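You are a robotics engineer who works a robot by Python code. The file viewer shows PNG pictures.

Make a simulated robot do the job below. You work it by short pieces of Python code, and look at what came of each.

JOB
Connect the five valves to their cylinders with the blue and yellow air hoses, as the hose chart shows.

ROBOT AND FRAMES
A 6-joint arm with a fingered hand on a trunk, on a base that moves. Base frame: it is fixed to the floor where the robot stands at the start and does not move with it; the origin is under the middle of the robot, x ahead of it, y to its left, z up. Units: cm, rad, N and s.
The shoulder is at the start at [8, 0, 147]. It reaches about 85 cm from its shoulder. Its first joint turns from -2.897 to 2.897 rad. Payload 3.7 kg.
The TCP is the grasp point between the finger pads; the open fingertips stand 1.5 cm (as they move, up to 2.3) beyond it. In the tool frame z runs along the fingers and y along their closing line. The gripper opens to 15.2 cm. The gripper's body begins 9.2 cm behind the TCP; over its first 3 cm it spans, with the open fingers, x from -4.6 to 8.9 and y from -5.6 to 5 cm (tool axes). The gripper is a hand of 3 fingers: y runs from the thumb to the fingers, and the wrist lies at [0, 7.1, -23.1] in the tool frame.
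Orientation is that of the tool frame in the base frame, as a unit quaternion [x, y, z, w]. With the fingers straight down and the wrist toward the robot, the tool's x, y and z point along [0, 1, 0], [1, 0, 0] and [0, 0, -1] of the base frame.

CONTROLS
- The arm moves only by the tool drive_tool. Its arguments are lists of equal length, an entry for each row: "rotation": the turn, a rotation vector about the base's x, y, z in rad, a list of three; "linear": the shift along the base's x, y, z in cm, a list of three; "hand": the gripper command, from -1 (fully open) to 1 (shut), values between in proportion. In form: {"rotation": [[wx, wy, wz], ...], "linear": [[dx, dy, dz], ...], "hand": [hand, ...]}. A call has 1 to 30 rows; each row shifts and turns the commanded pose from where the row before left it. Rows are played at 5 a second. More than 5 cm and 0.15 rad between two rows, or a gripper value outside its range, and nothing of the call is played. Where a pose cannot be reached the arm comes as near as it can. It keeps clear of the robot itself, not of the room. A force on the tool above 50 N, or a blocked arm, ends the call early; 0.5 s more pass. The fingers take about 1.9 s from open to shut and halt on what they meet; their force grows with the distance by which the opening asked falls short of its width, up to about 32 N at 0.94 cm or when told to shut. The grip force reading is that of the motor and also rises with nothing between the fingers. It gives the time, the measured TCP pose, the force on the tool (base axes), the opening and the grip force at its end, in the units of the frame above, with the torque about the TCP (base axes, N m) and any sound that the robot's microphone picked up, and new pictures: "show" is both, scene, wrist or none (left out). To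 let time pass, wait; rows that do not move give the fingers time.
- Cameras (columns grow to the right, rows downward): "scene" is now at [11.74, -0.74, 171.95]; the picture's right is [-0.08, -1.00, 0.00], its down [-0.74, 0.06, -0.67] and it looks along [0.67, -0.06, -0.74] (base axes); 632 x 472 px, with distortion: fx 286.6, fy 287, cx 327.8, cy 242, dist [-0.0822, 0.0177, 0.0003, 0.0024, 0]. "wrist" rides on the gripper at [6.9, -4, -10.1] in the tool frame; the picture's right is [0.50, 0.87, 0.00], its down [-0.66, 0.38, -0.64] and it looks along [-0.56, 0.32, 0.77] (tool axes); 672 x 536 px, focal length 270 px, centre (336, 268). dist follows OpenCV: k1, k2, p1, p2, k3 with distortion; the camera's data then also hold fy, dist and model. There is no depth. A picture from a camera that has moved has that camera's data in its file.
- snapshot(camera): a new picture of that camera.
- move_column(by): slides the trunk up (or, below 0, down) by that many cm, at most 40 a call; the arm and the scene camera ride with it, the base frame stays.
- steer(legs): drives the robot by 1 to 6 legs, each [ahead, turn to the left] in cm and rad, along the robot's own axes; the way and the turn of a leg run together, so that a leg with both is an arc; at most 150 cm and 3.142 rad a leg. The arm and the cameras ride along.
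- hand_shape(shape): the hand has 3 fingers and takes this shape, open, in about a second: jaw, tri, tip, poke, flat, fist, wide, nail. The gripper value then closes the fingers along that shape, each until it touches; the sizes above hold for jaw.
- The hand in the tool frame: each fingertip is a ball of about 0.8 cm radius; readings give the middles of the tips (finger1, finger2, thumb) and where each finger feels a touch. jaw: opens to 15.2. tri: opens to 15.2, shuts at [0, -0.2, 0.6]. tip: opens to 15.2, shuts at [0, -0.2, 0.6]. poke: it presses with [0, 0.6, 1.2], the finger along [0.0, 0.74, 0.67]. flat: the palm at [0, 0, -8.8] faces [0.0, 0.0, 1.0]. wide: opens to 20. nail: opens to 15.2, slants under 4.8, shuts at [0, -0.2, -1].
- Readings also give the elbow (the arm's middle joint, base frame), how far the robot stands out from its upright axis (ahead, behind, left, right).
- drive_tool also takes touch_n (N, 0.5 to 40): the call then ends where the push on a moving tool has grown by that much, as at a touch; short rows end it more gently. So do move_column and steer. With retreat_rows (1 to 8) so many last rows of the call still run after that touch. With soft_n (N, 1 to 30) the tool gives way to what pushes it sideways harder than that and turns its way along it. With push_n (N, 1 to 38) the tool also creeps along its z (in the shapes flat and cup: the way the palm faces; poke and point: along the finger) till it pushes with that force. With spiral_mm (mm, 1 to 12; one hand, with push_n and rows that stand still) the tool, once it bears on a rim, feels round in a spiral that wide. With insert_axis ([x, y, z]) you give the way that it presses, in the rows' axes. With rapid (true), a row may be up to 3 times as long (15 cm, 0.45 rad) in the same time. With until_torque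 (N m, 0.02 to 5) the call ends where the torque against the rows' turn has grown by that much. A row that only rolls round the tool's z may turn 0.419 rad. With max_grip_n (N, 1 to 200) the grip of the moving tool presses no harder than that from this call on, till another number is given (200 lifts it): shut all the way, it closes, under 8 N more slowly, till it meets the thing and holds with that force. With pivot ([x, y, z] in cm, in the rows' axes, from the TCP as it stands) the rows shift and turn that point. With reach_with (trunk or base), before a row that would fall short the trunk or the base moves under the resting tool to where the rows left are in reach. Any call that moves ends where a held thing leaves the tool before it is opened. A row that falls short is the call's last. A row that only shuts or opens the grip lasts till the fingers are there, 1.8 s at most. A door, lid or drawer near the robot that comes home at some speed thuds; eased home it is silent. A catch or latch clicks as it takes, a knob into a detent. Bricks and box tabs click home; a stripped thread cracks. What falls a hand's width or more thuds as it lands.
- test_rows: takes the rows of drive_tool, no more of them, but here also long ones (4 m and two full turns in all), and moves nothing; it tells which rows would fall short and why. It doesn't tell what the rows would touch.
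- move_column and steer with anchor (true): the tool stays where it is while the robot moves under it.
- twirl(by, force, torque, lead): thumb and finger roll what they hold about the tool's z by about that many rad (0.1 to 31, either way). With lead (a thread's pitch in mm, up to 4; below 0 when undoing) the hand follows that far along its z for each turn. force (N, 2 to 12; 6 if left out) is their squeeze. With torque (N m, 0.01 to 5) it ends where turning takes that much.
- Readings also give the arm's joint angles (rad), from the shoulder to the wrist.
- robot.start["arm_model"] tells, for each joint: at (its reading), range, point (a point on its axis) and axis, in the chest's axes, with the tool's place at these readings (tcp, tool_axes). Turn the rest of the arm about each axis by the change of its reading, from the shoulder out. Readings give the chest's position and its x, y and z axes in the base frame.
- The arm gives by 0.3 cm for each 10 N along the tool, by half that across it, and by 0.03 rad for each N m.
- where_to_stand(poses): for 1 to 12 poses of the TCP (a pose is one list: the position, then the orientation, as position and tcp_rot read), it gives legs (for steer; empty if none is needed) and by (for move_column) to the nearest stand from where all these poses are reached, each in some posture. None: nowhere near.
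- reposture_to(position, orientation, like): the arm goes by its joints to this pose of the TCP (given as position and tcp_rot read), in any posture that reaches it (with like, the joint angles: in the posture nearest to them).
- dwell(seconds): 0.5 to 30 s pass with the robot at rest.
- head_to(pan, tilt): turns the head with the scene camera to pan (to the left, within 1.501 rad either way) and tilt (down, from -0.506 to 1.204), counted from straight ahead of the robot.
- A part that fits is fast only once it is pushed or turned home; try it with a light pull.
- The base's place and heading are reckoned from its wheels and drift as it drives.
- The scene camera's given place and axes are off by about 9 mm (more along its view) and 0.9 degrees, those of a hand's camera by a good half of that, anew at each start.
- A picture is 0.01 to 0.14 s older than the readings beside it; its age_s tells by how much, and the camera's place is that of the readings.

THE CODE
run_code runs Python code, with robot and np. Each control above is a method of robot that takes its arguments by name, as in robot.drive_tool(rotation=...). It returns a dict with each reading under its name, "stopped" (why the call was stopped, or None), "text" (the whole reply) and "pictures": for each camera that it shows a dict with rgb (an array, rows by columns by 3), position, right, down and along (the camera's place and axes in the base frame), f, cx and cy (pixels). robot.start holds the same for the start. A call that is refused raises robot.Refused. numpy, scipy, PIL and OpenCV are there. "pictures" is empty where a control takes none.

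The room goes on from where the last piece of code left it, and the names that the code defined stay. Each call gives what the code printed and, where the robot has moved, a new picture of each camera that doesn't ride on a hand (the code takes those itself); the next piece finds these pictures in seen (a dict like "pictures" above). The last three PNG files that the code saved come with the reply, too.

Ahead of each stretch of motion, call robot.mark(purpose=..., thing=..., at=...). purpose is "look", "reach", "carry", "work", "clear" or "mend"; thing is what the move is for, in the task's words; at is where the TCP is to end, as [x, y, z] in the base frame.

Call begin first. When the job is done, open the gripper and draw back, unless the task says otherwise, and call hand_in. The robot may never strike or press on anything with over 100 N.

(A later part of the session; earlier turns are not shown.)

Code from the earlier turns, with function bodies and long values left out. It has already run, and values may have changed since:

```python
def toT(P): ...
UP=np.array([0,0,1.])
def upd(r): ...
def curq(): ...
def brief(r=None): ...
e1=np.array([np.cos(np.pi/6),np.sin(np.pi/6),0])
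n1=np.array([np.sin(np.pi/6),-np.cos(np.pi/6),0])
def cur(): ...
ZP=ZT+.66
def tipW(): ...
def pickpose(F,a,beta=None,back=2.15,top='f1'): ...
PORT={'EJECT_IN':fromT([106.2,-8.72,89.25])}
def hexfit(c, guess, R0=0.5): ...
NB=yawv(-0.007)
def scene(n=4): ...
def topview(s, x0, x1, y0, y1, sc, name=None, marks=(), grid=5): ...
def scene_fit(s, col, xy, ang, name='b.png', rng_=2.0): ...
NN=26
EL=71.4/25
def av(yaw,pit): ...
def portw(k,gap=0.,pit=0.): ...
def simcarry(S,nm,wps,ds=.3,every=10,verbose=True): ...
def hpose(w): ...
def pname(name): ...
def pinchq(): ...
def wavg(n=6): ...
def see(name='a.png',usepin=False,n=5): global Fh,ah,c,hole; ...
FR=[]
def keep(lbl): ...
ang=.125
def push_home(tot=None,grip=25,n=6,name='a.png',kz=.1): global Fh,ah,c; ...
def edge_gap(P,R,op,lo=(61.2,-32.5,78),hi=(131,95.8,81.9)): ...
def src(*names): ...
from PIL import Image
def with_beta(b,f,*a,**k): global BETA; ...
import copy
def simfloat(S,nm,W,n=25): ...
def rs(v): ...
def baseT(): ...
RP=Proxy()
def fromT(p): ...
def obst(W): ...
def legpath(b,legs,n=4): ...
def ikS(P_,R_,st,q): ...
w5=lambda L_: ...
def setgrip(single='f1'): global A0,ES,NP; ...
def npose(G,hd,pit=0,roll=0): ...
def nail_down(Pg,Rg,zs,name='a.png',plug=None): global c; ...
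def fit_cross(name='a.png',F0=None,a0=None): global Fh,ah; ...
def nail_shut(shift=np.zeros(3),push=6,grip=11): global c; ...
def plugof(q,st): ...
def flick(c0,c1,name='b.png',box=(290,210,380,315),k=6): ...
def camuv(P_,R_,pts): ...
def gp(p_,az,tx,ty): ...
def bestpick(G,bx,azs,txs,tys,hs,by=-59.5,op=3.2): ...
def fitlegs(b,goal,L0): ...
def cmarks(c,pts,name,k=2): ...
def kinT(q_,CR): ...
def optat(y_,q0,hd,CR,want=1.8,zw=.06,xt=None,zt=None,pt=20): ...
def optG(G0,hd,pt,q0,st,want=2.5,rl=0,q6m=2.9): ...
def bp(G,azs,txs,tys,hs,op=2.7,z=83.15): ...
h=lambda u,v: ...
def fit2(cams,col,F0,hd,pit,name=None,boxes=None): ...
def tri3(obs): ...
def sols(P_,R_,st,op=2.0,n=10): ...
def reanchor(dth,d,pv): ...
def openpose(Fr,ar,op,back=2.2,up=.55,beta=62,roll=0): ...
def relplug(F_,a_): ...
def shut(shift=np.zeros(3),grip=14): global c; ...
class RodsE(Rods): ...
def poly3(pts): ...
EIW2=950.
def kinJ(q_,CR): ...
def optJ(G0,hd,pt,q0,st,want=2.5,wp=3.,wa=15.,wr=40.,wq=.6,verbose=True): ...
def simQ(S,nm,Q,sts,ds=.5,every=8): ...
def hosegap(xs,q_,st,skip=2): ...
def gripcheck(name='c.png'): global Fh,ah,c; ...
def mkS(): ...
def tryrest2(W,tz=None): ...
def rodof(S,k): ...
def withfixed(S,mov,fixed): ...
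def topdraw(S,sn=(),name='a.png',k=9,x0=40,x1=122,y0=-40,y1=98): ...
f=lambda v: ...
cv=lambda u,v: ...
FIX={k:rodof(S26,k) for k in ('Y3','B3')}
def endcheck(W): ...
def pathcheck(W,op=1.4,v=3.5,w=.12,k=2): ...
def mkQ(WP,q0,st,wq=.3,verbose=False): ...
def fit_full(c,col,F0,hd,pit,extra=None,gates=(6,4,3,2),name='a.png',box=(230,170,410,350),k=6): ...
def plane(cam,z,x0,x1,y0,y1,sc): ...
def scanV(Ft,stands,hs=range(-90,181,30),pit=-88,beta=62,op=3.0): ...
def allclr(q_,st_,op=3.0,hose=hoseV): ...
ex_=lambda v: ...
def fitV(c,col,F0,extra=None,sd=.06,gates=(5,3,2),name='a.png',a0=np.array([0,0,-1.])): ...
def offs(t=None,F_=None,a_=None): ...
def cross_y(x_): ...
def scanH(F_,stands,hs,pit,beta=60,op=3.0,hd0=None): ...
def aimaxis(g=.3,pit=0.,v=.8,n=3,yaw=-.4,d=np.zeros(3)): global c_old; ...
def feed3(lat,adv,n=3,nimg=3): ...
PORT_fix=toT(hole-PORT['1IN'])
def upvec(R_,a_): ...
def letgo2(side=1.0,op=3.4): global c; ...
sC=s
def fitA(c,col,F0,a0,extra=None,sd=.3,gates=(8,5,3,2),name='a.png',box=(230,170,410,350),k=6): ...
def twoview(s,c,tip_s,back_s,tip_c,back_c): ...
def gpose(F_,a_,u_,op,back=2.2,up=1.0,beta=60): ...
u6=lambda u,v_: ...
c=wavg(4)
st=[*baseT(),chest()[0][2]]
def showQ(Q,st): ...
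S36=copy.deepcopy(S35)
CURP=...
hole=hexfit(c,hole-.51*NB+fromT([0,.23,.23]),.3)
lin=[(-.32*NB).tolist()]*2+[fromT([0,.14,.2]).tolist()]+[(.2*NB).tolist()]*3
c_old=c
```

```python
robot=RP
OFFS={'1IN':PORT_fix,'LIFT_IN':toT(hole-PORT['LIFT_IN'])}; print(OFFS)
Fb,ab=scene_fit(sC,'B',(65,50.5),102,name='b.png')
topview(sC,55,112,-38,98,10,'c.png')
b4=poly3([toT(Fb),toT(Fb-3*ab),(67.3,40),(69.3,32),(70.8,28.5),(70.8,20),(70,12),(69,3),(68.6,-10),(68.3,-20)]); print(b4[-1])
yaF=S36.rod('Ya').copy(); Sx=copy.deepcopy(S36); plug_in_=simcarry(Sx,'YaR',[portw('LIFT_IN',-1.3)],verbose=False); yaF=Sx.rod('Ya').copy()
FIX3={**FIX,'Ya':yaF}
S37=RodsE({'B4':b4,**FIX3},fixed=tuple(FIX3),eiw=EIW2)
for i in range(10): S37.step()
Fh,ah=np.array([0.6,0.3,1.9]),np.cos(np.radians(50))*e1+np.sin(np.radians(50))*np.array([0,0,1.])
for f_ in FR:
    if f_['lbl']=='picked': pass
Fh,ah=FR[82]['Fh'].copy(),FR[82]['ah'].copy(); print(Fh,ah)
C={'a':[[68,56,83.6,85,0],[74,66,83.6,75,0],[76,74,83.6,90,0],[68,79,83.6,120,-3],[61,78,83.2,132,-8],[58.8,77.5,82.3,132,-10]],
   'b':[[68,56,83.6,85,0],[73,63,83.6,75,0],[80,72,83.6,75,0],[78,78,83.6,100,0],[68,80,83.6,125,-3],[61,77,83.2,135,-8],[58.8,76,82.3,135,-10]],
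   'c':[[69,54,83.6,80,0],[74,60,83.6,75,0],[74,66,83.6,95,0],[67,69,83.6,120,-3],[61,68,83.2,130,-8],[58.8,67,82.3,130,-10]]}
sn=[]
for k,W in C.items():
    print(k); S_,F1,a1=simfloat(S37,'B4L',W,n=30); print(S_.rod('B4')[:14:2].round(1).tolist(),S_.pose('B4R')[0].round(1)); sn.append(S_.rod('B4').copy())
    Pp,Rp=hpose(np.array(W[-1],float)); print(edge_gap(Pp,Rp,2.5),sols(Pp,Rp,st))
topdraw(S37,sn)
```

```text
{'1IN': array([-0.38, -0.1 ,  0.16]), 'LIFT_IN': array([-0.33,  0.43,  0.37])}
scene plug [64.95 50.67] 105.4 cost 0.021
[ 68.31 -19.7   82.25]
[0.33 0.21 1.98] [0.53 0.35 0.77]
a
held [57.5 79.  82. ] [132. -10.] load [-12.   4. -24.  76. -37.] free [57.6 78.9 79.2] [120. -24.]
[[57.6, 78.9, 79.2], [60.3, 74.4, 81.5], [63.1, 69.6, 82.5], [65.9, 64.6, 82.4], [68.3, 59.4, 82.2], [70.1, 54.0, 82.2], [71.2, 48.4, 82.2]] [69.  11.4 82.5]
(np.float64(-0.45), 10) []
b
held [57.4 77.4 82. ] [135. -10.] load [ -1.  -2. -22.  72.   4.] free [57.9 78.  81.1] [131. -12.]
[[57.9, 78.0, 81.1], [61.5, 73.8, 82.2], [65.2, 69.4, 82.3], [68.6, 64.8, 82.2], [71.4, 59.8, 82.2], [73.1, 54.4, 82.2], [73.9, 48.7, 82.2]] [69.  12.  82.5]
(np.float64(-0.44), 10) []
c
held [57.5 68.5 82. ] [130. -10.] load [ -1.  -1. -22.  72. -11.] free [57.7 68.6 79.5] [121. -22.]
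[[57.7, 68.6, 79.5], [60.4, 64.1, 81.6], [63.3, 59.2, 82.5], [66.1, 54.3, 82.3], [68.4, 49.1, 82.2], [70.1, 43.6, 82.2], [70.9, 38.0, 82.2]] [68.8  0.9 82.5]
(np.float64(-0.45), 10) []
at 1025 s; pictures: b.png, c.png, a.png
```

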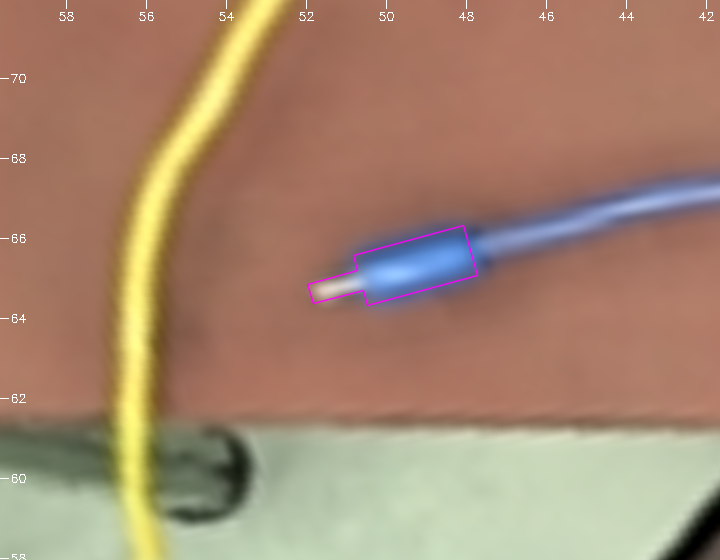

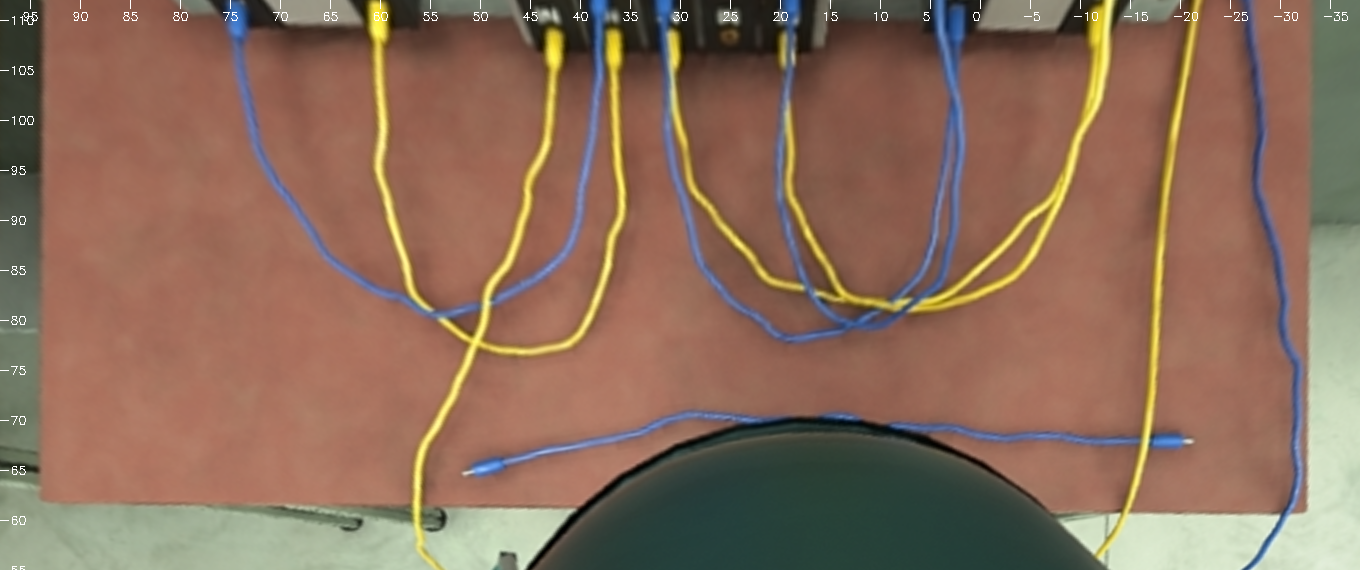

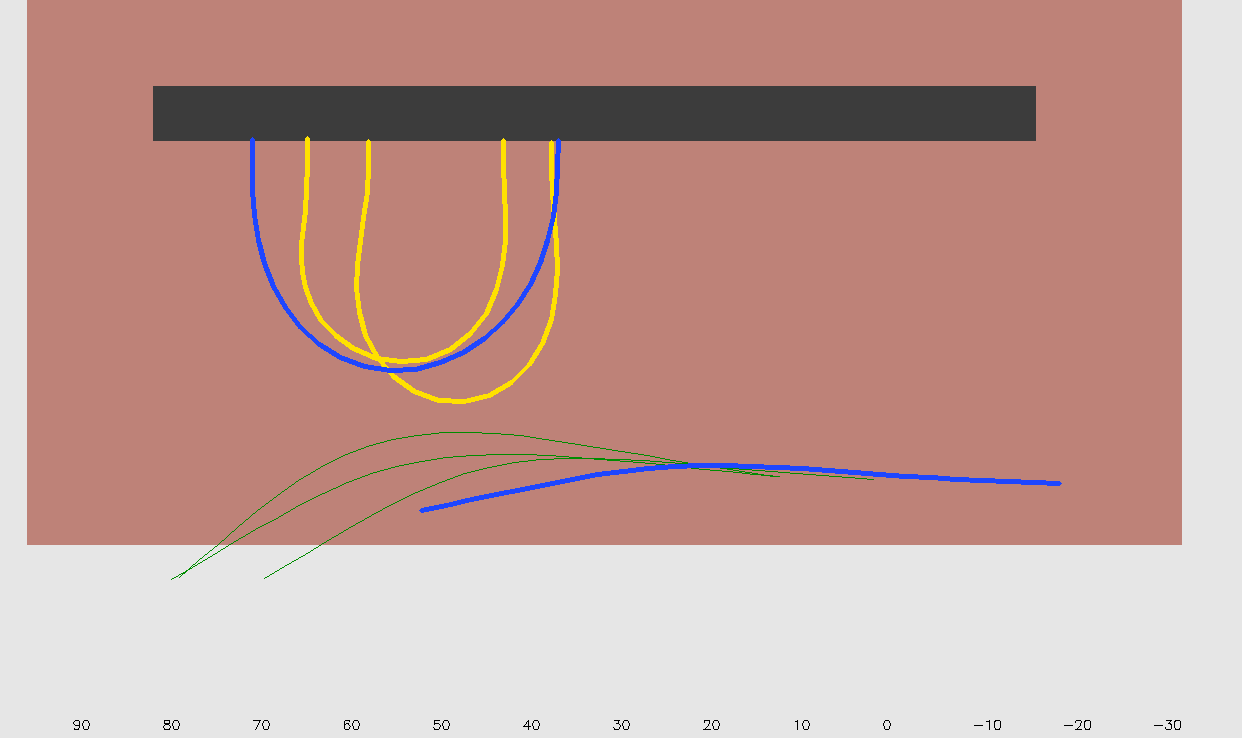

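```python
robot=RP
b_=baseT().round(1)
for F_,hd,pit in (((57.7,68.6,79.5),121,-22),((57.9,70,81),128,-13),((57.9,78,81.1),131,-12)):
    print('==',F_,hd,pit); scanH(F_,[(*b_,z) for z in (132,140)],(-60,-45,-30,-15,0),pit,hd0=hd,beta=60,op=2.5)
Pg,Rg=with_beta(48,pickpose,Fb,ab); print('pick',sols(Pg,Rg,st),sols(Pg+4*UP,Rg,st),sols(Pg+10*UP,Rg,st))
for i in (58,64,70,77,84):
    f_=FR[i]; P_,R_=f_['pose']; a_=R_@f_['ah']; print(i,toT(P_+R_@f_['Fh']).round(1),ang(toT(a_)).round(0),ang(toT(R_[:,2])).round(0),f_['r']['joint angles'],f_['r']['robot x, y, heading'],edge_gap(P_,R_,1.3))
```

```text
== (57.7, 68.6, 79.5) 121 -22
(np.float64(42.2), np.float64(21.6), np.float64(2.4), 132)
    (-60, [-1.31, 0.01, 1.73, -0.1, -1.42, -0.39], 7.1, -0.2)
    (-45, [-1.25, 0.1, 1.69, 0.05, -1.64, -0.32], 8.6, -0.67)
    (-30, [-1.18, 0.2, 1.6, 0.22, -1.82, -0.23], 9.5, -0.9)
    (-15, [-1.12, 0.3, 1.45, 0.39, -1.94, -0.12], 9.5, -0.9)
(np.float64(42.2), np.float64(21.6), np.float64(2.4), 140)
    (-60, [-1.31, 0.04, 1.39, -0.12, -1.11, -0.35], 7.1, -0.2)
    (-45, [-1.25, 0.12, 1.37, 0.06, -1.33, -0.34], 8.6, -0.67)
    (-30, [-1.18, 0.22, 1.27, 0.21, -1.52, -0.3], 9.5, -0.9)
    (-15, [-1.12, 0.33, 1.1, 0.36, -1.64, -0.24], 9.5, -0.9)
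    (0, [-1.06, 0.48, 0.82, 0.5, -1.7, -0.21], 9.0, -1.02)
== (57.9, 70, 81) 128 -13
(np.float64(42.2), np.float64(21.6), np.float64(2.4), 132)
    (-60, [-1.18, 0.02, 1.69, 0.11, -1.28, -0.63], 5.7, -1.4)
    (-45, [-1.13, 0.12, 1.64, 0.22, -1.54, -0.55], 7.6, -0.59)
    (-30, [-1.09, 0.23, 1.53, 0.35, -1.75, -0.45], 8.7, -0.71)
    (-15, [-1.04, 0.35, 1.35, 0.48, -1.9, -0.35], 8.9, -0.9)
    (0, [-1.0, 0.48, 1.1, 0.61, -1.98, -0.27], 8.5, -1.02)
(np.float64(42.2), np.float64(21.6), np.float64(2.4), 140)
    (-60, [-1.18, 0.06, 1.33, 0.13, -0.97, -0.67], 5.7, -1.4)
    (-45, [-1.13, 0.14, 1.3, 0.24, -1.24, -0.62], 7.6, -0.59)
    (-30, [-1.09, 0.26, 1.19, 0.34, -1.45, -0.56], 8.7, -0.71)
    (-15, [-1.04, 0.4, 0.97, 0.45, -1.59, -0.5], 8.9, -0.9)
    (0, [-1.0, 0.62, 0.5, 0.55, -1.6, -0.52], 8.5, -1.02)
== (57.9, 78, 81.1) 131 -12
(np.float64(42.2), np.float64(21.6), np.float64(2.4), 132)
    (-60, [-1.22, 0.26, 1.36, 0.13, -1.19, -0.65], 5.5, -1.4)
    (-45, [-1.18, 0.36, 1.28, 0.24, -1.42, -0.58], 7.4, -1.05)
    (-30, [-1.14, 0.49, 1.11, 0.36, -1.59, -0.5], 8.5, -0.66)
    (-15, [-1.11, 0.65, 0.81, 0.47, -1.68, -0.45], 8.7, -0.9)
(np.float64(42.2), np.float64(21.6), np.float64(2.4), 140)
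    (-60, [-1.22, 0.33, 0.94, 0.17, -0.84, -0.71], 5.5, -1.4)
    (-45, [-1.18, 0.44, 0.84, 0.27, -1.07, -0.67], 7.4, -1.05)
    (-30, [-1.14, 0.62, 0.55, 0.39, -1.19, -0.66], 8.5, -0.66)
pick [] [] []
58 [67.7 52.1 83.9] [89. -9.] [ 88. -30.] [-0.571, -0.209, 0.0, 1.639, 0.826, -1.644, -0.262] [50.59, 8.88, -0.228] (np.float64(0.72), 9)
64 [ 88.9 102.   79.9] [ 77. -30.] [ 86. -62.] [-0.787, 0.944, 0.0, 0.429, 0.501, -1.71, 0.162] [58.14, 41.75, -0.232] (np.float64(0.94), 13)
70 [ 64.9 103.   79. ] [ 88. -42.] [ 93. -63.] [-1.19, 0.456, 0.0, 0.97, 0.585, -1.614, 0.48] [58.14, 41.75, -0.232] (np.float64(1.0), 13)
77 [68.6 26.1 83.6] [-84. -17.] [-79. -33.] [1.199, -0.452, 0.0, 1.632, 0.82, -0.682, 0.389] [58.14, 41.75, -0.232] (np.float64(0.56), 18)
84 [82.3 25.4 83.7] [-54.  -3.] [-47. -23.] [1.136, -0.154, 0.0, 1.175, 1.159, -0.887, -0.368] [58.14, 41.75, -0.232] (np.float64(0.16), 11)
at 1025 s; pictures: none, as the robot has not moved
```

```python
robot=RP
for nm_,F_,hd,pit in (('Bc',(51.8,-30.7,67.7),190,-66),('Yb',(53.1,-12.6,70.4),183,-66)):
    print('==',nm_); scanH(F_,[(*b_,z) for z in (124,132)],(-30,0,30,50,70,90),pit,hd0=hd,beta=60)
print('== float'); scanH((68,-40.5,79.5),[(*b_,z) for z in (124,132)],(-15,0,15),-30,hd0=-90,beta=60,op=2.5)
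Pg,Rg=with_beta(48,pickpose,fromT([68.3,-19.7,ZP]),fromT(av(-90,0))); print('pick',sols(Pg,Rg,st),sols(Pg+5*UP,Rg,st))
for nm_,F_,hd,pit in (('second left',(53,48,61),160,-78),('second right',(53,2,61),200,-78)):
    print('==',nm_); scanH(F_,[(*b_,132),(*b_,124),(25,20.8,2.4,126)],(-95,-65,-35,0,35,65,95),pit,hd0=hd,beta=60)
s=scene(6); Image.fromarray(s['rgb']).crop((440,340,620,472)).resize((1260,924),Image.LANCZOS).save('b.png')
```

```text
== Bc
(np.float64(42.2), np.float64(21.6), np.float64(2.4), 124)
    (0, [1.71, 0.59, 0.91, 0.65, -1.08, 2.19], 8.9, 5.45)
    (30, [1.65, 0.32, 1.3, 0.36, -0.71, 2.73], 7.5, 5.15)
    (50, [1.54, 0.22, 1.37, -0.24, -0.51, -2.82], 5.6, 3.8)
    (70, [1.4, 0.2, 1.31, -1.06, -0.62, -1.86], 1.3, -0.12)
    (90, [1.27, 0.28, 1.11, -1.41, -0.97, -1.3], -1.8, -3.6)
(np.float64(42.2), np.float64(21.6), np.float64(2.4), 132)
    (30, [1.65, 0.4, 0.85, 0.66, -0.39, 2.39], 7.5, 5.15)
    (50, [1.54, 0.3, 0.92, -0.73, -0.18, -2.31], 5.7, 3.8)
    (70, [1.4, 0.32, 0.79, -1.66, -0.53, -1.14], 1.0, -0.12)
== Yb
(np.float64(42.2), np.float64(21.6), np.float64(2.4), 124)
    (-30, [1.7, 0.23, 1.63, 0.64, -1.73, 2.24], 9.1, 2.42)
    (0, [1.71, -0.02, 1.92, 0.51, -1.34, 2.53], 7.7, 4.18)
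    (50, [1.31, -0.29, 2.02, -0.62, -0.79, -2.39], 4.7, 1.77)
    (70, [1.07, -0.26, 1.91, -1.13, -1.09, -1.75], 2.2, 0.38)
    (90, [0.91, -0.14, 1.73, -1.33, -1.48, -1.4], -0.2, -1.26)
(np.float64(42.2), np.float64(21.6), np.float64(2.4), 132)
    (-30, [1.7, 0.23, 1.32, 0.63, -1.48, 2.06], 9.1, 2.42)
    (0, [1.71, -0.03, 1.63, 0.57, -1.08, 2.36], 9.0, 4.18)
    (50, [1.31, -0.26, 1.69, -0.88, -0.57, -2.06], 4.7, 1.77)
    (70, [1.07, -0.21, 1.56, -1.3, -0.99, -1.42], 2.2, 0.38)
    (90, [0.91, -0.08, 1.34, -1.37, -1.41, -1.09], -0.2, -1.26)
== float
(np.float64(42.2), np.float64(21.6), np.float64(2.4), 124)
    (-15, [1.32, 0.89, 0.75, 0.35, -1.49, 1.03], 11.1, 0.27)
    (0, [1.39, 0.81, 0.88, 0.55, -1.45, 1.1], 10.6, 1.18)
    (15, [1.46, 0.73, 0.97, 0.76, -1.36, 1.16], 9.7, 0.27)
pick [([1.16, -0.06, 1.93, 0.37, -1.25, 1.24], 10.6)] [([1.16, -0.02, 2.08, 0.36, -1.43, 1.31], 12.1)]
== second left
(np.float64(42.2), np.float64(21.6), np.float64(2.4), 132)
    (-65, [-1.93, -0.17, 1.29, -0.83, -1.46, -0.44], 9.1, 6.43)
    (-35, [-1.85, 0.06, 1.08, -0.57, -1.77, -0.23], 10.7, 7.71)
    (0, [-1.66, 0.39, 0.58, -0.23, -1.83, 0.11], 9.4, 7.46)
(np.float64(42.2), np.float64(21.6), np.float64(2.4), 124)
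    (-65, [-1.93, -0.27, 1.71, -0.83, -1.67, -0.67], 5.9, 6.43)
    (95, [-1.05, 0.5, 0.54, 0.75, -2.0, 1.05], -1.9, -5.5)
(25, 20.8, 2.4, 126)
    (-95, [-0.68, -0.26, 1.56, 0.01, -0.37, -2.42], 5.2, 4.35)
    (-65, [-1.07, -0.21, 1.58, -0.84, -0.99, -1.2], 9.1, 6.43)
    (-35, [-1.23, -0.0, 1.41, -0.82, -1.58, -0.84], 10.6, 7.71)
    (0, [-1.2, 0.32, 0.96, -0.61, -1.95, -0.43], 9.4, 7.46)
== second right
(np.float64(42.2), np.float64(21.6), np.float64(2.4), 132)
    (-65, [1.62, 0.26, 0.77, 0.52, -1.72, 1.24], 3.4, 3.05)
    (-35, [1.85, 0.06, 1.09, 0.72, -1.61, 1.44], 7.9, 5.42)
    (0, [2.08, -0.18, 1.33, 0.93, -1.33, 1.58], 10.6, 7.46)
(np.float64(42.2), np.float64(21.6), np.float64(2.4), 124)
    (-35, [1.85, -0.04, 1.53, 0.76, -1.86, 1.68], 7.8, 5.42)
    (0, [2.08, -0.27, 1.74, 0.89, -1.52, 1.83], 5.7, 7.46)
(25, 20.8, 2.4, 126)
    (-65, [1.13, 0.25, 1.05, 0.79, -1.65, 1.77], 3.5, 3.05)
    (-35, [1.22, -0.01, 1.42, 0.85, -1.36, 2.04], 7.9, 5.42)
    (0, [1.16, -0.29, 1.67, 0.76, -0.77, 2.43], 10.6, 7.46)
    (65, [0.2, -0.28, 1.54, -1.16, -1.32, -1.05], 6.5, 4.92)
    (95, [0.11, -0.02, 1.24, -1.05, -1.82, -0.7], -1.4, -3.2)
at 1025 s; pictures: b.png
```

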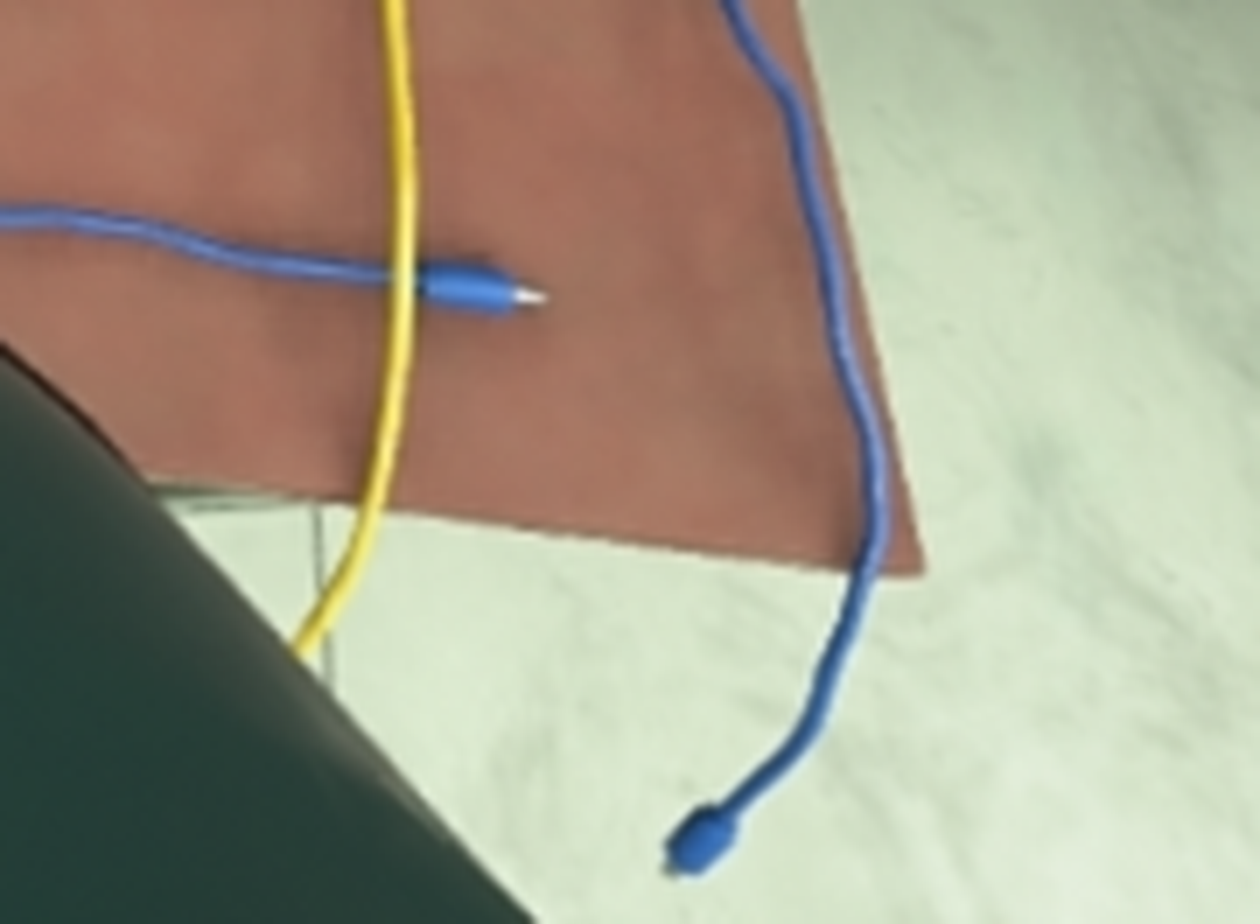

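```python
robot=RP
import time
robot=RP
robot=RP
robot=RP
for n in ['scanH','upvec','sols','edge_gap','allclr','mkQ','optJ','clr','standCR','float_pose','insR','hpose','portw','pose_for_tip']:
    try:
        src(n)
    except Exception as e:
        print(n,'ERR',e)
```

```text
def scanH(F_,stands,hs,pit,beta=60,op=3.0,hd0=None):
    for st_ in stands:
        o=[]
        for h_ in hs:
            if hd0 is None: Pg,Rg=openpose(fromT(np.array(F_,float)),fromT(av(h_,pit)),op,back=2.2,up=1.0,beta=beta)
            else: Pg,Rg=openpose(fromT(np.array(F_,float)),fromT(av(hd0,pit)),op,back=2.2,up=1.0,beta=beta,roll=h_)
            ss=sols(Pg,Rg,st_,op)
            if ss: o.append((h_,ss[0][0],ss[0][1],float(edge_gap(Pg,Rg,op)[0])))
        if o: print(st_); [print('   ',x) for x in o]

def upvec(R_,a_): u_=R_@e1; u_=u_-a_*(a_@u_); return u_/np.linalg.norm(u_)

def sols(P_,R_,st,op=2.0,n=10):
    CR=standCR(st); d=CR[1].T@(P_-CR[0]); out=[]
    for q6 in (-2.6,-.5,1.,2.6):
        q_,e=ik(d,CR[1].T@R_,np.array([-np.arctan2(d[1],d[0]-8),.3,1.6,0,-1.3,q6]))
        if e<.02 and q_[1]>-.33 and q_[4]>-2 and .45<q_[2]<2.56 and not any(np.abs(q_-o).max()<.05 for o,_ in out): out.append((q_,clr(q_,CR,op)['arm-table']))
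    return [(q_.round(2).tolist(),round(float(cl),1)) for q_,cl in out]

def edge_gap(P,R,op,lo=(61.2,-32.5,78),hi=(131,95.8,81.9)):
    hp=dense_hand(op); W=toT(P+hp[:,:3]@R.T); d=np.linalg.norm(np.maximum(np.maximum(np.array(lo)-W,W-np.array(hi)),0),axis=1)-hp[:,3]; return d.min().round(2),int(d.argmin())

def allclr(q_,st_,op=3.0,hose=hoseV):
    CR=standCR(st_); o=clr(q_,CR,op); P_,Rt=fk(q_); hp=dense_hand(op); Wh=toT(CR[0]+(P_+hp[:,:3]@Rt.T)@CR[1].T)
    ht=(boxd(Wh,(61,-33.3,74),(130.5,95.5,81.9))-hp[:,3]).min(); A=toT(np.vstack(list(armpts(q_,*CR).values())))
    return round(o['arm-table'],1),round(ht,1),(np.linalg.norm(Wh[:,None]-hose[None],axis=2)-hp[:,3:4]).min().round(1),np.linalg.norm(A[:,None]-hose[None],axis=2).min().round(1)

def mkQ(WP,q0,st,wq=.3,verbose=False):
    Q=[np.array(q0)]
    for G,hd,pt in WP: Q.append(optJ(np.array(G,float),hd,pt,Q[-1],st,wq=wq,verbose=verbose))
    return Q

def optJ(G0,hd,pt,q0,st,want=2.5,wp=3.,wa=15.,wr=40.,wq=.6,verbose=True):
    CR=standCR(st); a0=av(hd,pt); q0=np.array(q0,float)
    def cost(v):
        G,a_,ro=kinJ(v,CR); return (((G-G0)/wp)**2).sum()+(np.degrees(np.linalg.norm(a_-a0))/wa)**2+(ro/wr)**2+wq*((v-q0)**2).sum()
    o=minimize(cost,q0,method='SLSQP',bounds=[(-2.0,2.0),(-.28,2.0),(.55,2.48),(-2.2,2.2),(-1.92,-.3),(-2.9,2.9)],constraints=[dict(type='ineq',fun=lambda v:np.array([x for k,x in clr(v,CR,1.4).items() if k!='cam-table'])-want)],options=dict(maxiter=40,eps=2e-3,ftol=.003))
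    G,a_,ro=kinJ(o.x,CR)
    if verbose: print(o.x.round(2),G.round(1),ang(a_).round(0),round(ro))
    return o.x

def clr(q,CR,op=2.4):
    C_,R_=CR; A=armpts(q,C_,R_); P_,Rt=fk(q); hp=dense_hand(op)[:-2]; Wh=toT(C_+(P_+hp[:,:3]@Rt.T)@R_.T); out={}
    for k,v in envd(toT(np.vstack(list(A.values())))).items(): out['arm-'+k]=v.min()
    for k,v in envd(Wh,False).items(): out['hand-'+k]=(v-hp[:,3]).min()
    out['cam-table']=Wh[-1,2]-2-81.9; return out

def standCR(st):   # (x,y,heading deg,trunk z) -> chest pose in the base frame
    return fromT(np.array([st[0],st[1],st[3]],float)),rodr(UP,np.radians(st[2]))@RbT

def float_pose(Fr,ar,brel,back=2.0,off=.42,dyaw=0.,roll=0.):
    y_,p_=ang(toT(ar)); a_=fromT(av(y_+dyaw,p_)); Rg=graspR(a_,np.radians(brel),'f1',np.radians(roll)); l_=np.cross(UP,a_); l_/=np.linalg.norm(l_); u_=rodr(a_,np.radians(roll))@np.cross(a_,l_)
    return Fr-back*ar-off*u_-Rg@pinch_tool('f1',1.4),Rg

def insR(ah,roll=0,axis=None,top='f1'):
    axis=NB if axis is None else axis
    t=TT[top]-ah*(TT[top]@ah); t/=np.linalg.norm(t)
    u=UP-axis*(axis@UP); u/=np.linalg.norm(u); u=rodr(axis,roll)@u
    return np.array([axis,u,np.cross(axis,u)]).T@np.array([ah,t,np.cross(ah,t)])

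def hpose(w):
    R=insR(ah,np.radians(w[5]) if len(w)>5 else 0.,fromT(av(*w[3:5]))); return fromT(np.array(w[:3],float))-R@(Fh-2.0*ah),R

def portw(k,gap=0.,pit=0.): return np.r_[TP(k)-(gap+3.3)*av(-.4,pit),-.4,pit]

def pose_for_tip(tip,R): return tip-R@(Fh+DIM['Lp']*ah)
at 1025 s; pictures: none, as the robot has not moved
```

```python
robot=RP
np.set_printoptions(precision=2,suppress=True,linewidth=160)
print('st',st,'baseT',baseT(),'q',curq())
for n in ['QD','qm','qh','qhi','qpre','QA','QB','QC','Qe','Qs','qtr','stA','stB','stC','ROLLG','WPB','WPC','OFFS']:
    print(n,np.array(globals()[n]) if not isinstance(globals()[n],dict) else globals()[n])
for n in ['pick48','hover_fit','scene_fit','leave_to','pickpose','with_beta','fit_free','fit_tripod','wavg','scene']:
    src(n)
```

```text
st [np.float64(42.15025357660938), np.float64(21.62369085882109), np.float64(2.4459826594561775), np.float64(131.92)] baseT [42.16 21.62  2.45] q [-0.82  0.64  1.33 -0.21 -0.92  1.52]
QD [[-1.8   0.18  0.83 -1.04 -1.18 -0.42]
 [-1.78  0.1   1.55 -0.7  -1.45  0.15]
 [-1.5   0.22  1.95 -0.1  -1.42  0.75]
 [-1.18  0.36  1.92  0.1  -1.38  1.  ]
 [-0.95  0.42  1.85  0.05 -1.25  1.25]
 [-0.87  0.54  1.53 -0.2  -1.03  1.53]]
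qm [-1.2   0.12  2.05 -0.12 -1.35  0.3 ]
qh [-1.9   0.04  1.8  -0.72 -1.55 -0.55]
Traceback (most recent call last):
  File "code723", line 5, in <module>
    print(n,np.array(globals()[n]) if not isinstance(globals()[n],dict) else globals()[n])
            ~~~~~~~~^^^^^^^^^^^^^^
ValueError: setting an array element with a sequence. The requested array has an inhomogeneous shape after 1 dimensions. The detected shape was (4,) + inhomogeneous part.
at 1025 s; pictures: none, as the robot has not moved
```

```python
robot=RP
robot=RP
s=robot.snapshot(camera='scene')['pictures']['scene']; Image.fromarray(s['rgb']).resize((1264,944),Image.LANCZOS).save('a.png')
c=wavg(3); Image.fromarray(c['rgb']).resize((1008,804),Image.LANCZOS).save('b.png')
```

```text
at 1025 s; pictures: a.png, b.png
```

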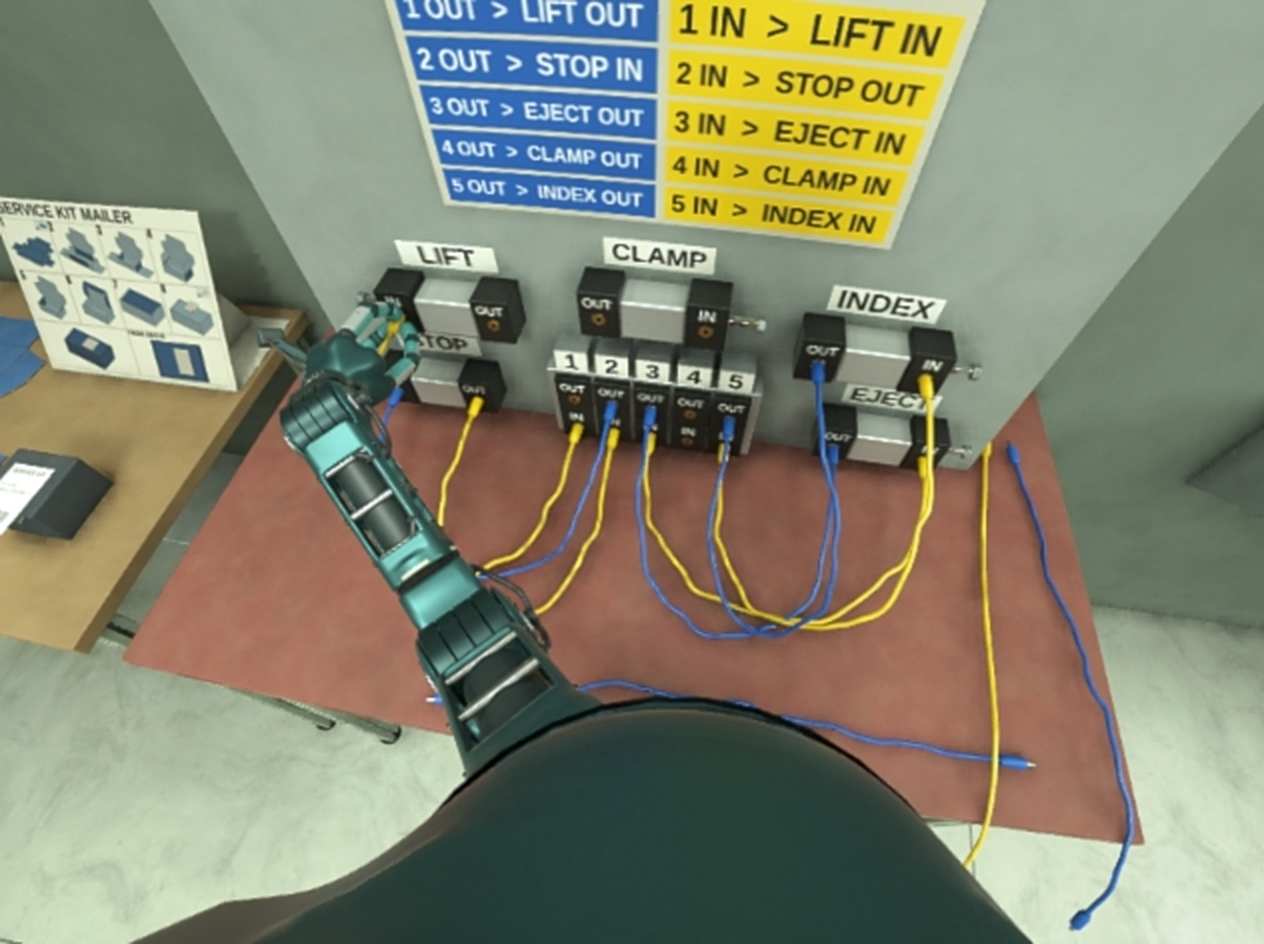

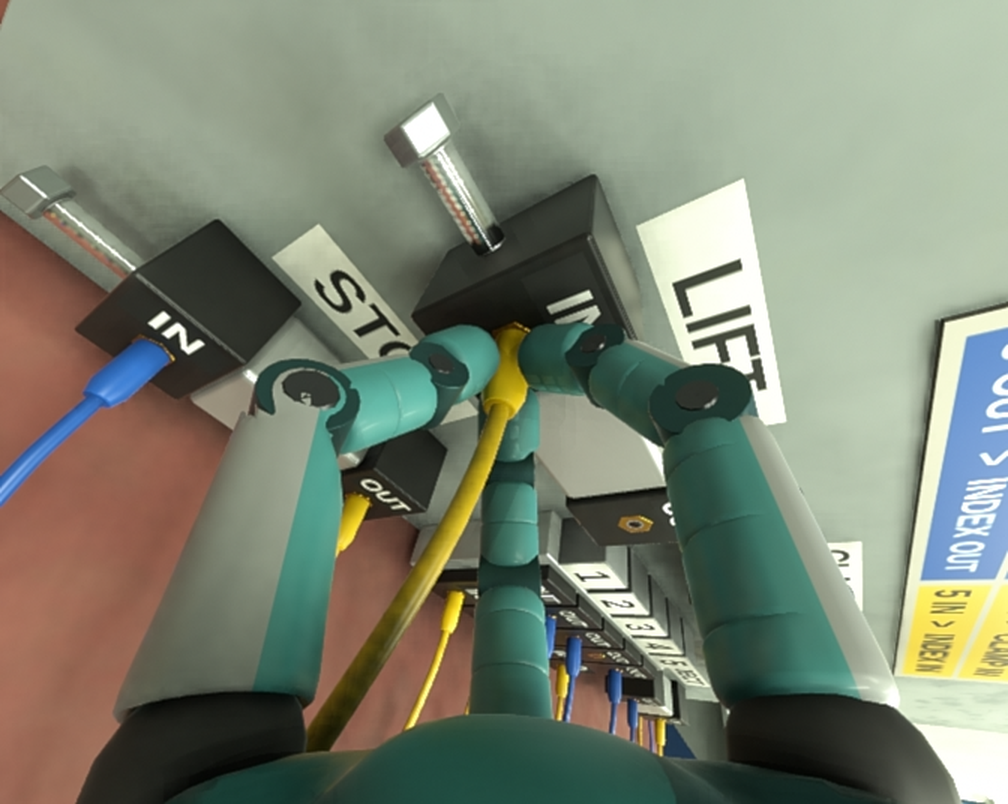

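```python
robot=RP
print(toT(cur()[0]))
letgo2()
brief(); print(toT(cur()[0]))
Image.fromarray(c['rgb']).resize((1008,804),Image.LANCZOS).save('a.png')
```

```text
[104.14  64.12 105.08]
t 1027.5 stop None P [113.335, 40.421, 107.09] F [0.2, 0.1, 0.2] w 3.46 ff 0.0 q [-0.874, 0.63, 0.0, 1.44, -0.246, -1.031, 1.552] chest z 131.89
   fingertips [[2.2, 1.29, 0.58], [-2.21, 1.29, 0.63], [-0.04, -2.62, 0.62]]
   joints allow a turn about the tool's z of [0.873, -2.269]
[101.14  65.13 107.2 ]
at 1028 s; pictures: scene, c.png, a.png
```

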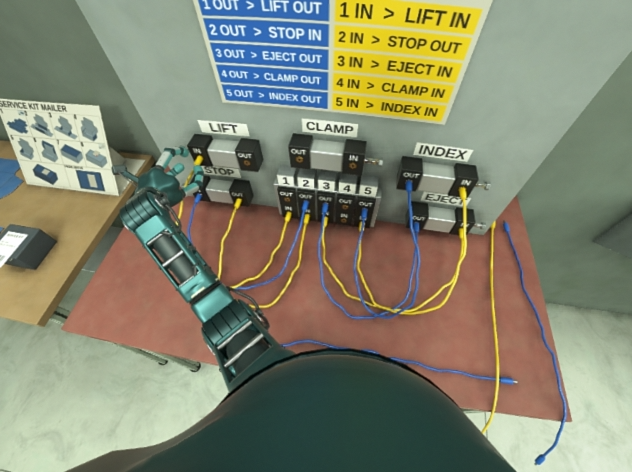

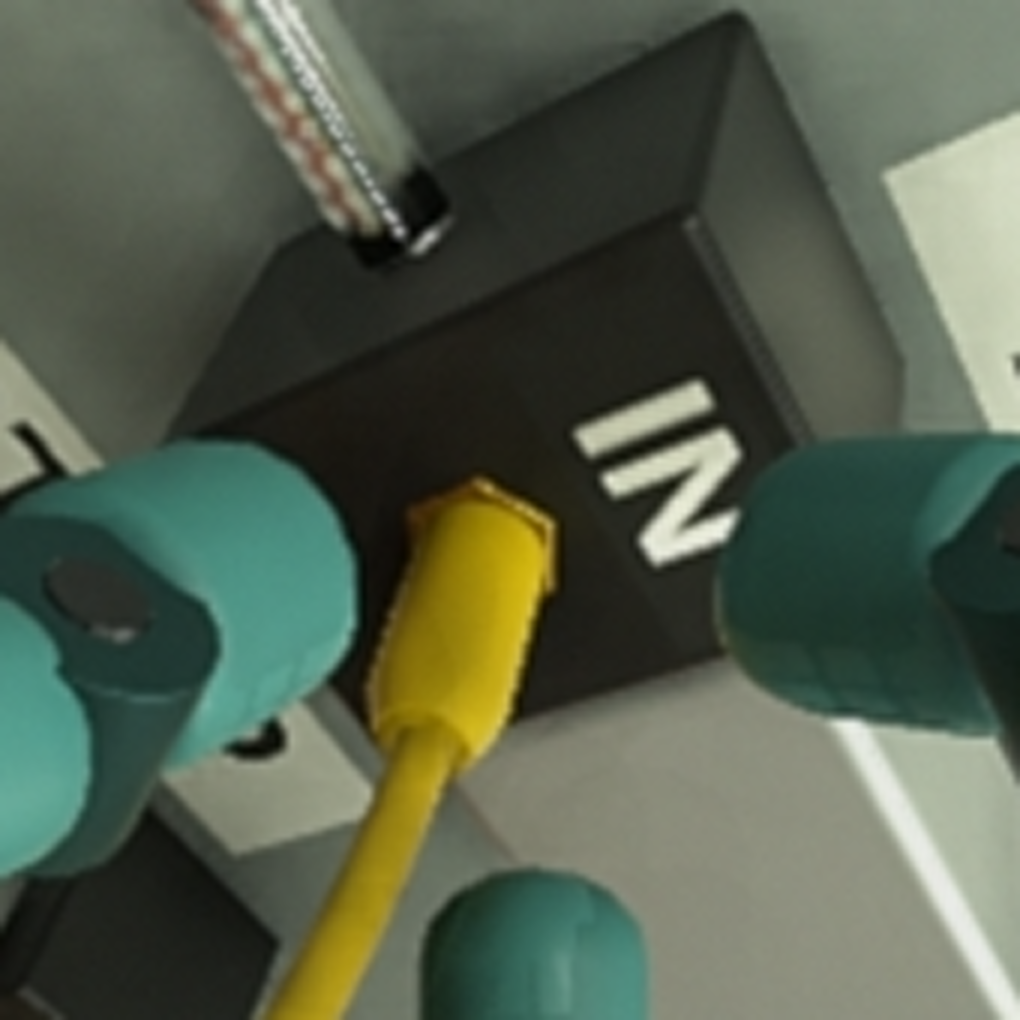

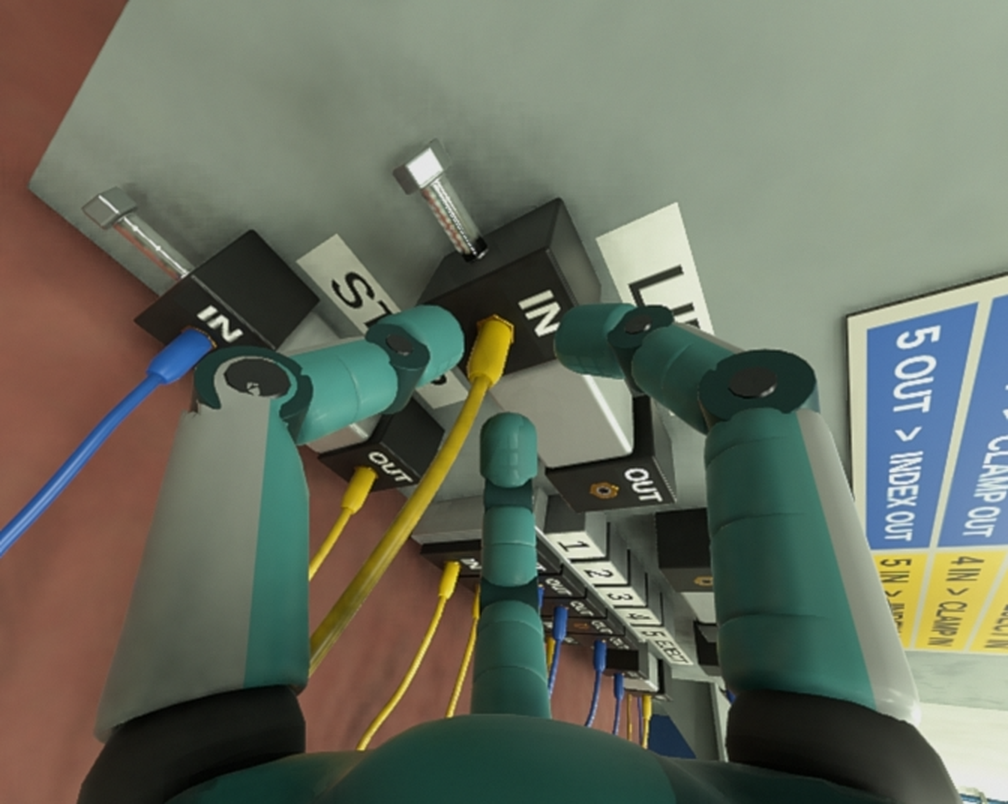

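```python
robot=RP
s=scene(8); s_Bc=s
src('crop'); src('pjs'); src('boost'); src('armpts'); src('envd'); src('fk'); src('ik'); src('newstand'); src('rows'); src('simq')
im=Image.fromarray(s['rgb']).crop((490,380,590,472)).resize((1000,920),Image.BICUBIC); im.save('a.png')
print(toT(s['position']))
```

```text
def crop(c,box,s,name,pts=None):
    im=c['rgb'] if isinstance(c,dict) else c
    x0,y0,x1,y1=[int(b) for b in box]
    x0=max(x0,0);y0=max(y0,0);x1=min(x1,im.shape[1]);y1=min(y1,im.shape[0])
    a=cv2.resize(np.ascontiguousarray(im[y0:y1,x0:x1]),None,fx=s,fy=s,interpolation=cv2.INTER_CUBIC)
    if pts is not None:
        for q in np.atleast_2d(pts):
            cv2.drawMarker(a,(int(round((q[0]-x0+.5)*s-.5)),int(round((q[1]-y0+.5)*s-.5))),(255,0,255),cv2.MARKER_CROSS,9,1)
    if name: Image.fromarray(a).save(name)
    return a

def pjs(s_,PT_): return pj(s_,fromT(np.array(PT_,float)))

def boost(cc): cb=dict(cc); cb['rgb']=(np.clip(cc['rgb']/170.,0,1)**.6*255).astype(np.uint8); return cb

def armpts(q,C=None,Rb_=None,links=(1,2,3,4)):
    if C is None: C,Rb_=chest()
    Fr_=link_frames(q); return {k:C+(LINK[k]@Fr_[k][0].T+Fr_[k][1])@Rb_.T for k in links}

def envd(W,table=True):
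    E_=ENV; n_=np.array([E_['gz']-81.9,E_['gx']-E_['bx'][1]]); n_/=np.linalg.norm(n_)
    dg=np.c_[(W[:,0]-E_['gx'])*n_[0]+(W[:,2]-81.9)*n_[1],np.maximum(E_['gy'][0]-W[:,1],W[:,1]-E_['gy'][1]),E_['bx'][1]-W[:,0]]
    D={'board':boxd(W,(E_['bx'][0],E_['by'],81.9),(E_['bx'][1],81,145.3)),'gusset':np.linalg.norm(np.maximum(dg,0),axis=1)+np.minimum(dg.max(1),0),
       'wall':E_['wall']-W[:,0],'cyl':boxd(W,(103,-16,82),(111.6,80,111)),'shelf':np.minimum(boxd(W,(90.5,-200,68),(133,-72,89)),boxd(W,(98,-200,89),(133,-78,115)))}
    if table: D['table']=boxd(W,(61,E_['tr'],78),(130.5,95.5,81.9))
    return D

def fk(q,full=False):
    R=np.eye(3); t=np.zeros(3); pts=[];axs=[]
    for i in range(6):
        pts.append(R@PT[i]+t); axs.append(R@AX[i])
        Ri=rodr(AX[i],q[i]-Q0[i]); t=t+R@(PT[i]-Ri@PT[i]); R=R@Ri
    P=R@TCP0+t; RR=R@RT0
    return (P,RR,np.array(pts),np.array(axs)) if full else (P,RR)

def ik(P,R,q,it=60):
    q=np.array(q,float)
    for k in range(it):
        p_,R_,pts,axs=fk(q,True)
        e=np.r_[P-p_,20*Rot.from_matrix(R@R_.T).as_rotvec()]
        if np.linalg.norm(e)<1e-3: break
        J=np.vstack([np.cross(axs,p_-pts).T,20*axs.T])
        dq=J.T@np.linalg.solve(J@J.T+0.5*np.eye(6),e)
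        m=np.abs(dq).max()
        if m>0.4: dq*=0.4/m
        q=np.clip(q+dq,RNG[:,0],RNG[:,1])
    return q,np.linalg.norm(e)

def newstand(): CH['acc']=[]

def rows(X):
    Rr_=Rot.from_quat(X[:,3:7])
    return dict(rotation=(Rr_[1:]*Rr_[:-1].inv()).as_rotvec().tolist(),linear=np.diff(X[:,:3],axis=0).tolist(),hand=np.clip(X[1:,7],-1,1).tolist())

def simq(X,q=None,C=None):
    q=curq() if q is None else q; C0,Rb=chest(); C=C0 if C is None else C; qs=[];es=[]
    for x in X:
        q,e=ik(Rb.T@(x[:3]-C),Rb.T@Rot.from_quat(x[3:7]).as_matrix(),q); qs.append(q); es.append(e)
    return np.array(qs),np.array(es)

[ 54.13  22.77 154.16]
at 1028 s; pictures: a.png
```

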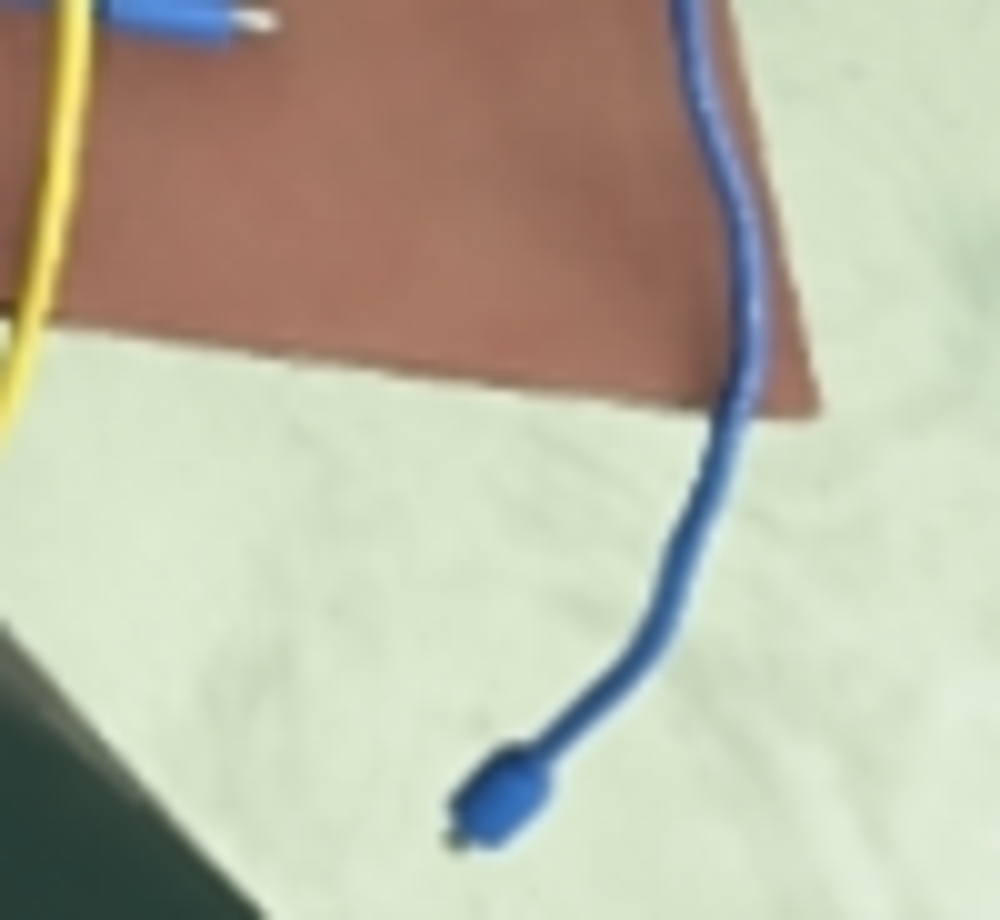

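```python
robot=RP
robot=RP
print([(i,f_['lbl']) for i,f_ in enumerate(FR)][-14:])
for f_ in [x for x in FR if x['lbl'] in('tripod','home')][-6:]:
    a_=f_['ah']; print(f_['lbl'],f_['Fh'].round(2),a_.round(3),'beta',round(90-np.degrees(np.arctan2(a_@e1,a_[2])),1))
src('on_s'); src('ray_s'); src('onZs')
print(e1,n1,NN,EL,[m for m in dir(S37) if not m.startswith('_')])
```

```text
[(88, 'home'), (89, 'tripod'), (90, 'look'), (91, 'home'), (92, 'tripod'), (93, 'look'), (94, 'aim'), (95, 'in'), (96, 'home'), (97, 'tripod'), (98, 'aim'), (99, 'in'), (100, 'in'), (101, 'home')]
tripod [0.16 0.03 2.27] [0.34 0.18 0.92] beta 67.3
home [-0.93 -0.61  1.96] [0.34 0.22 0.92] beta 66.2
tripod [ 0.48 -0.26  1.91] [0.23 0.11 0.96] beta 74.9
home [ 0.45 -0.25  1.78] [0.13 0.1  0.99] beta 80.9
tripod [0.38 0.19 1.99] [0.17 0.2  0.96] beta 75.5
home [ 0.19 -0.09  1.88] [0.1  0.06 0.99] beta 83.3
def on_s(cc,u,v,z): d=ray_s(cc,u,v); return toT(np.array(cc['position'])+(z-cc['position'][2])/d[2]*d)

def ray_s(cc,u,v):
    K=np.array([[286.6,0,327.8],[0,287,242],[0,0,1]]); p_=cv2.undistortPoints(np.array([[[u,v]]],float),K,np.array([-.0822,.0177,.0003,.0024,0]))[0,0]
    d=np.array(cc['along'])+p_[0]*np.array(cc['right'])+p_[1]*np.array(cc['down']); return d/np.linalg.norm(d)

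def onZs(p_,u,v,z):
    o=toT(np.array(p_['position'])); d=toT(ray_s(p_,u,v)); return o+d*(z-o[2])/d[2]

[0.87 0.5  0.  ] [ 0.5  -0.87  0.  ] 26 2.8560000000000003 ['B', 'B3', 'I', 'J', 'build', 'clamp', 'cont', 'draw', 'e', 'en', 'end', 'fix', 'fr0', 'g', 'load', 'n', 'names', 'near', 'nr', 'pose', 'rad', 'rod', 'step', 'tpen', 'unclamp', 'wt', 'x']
at 1028 s; pictures: none, as the robot has not moved
```

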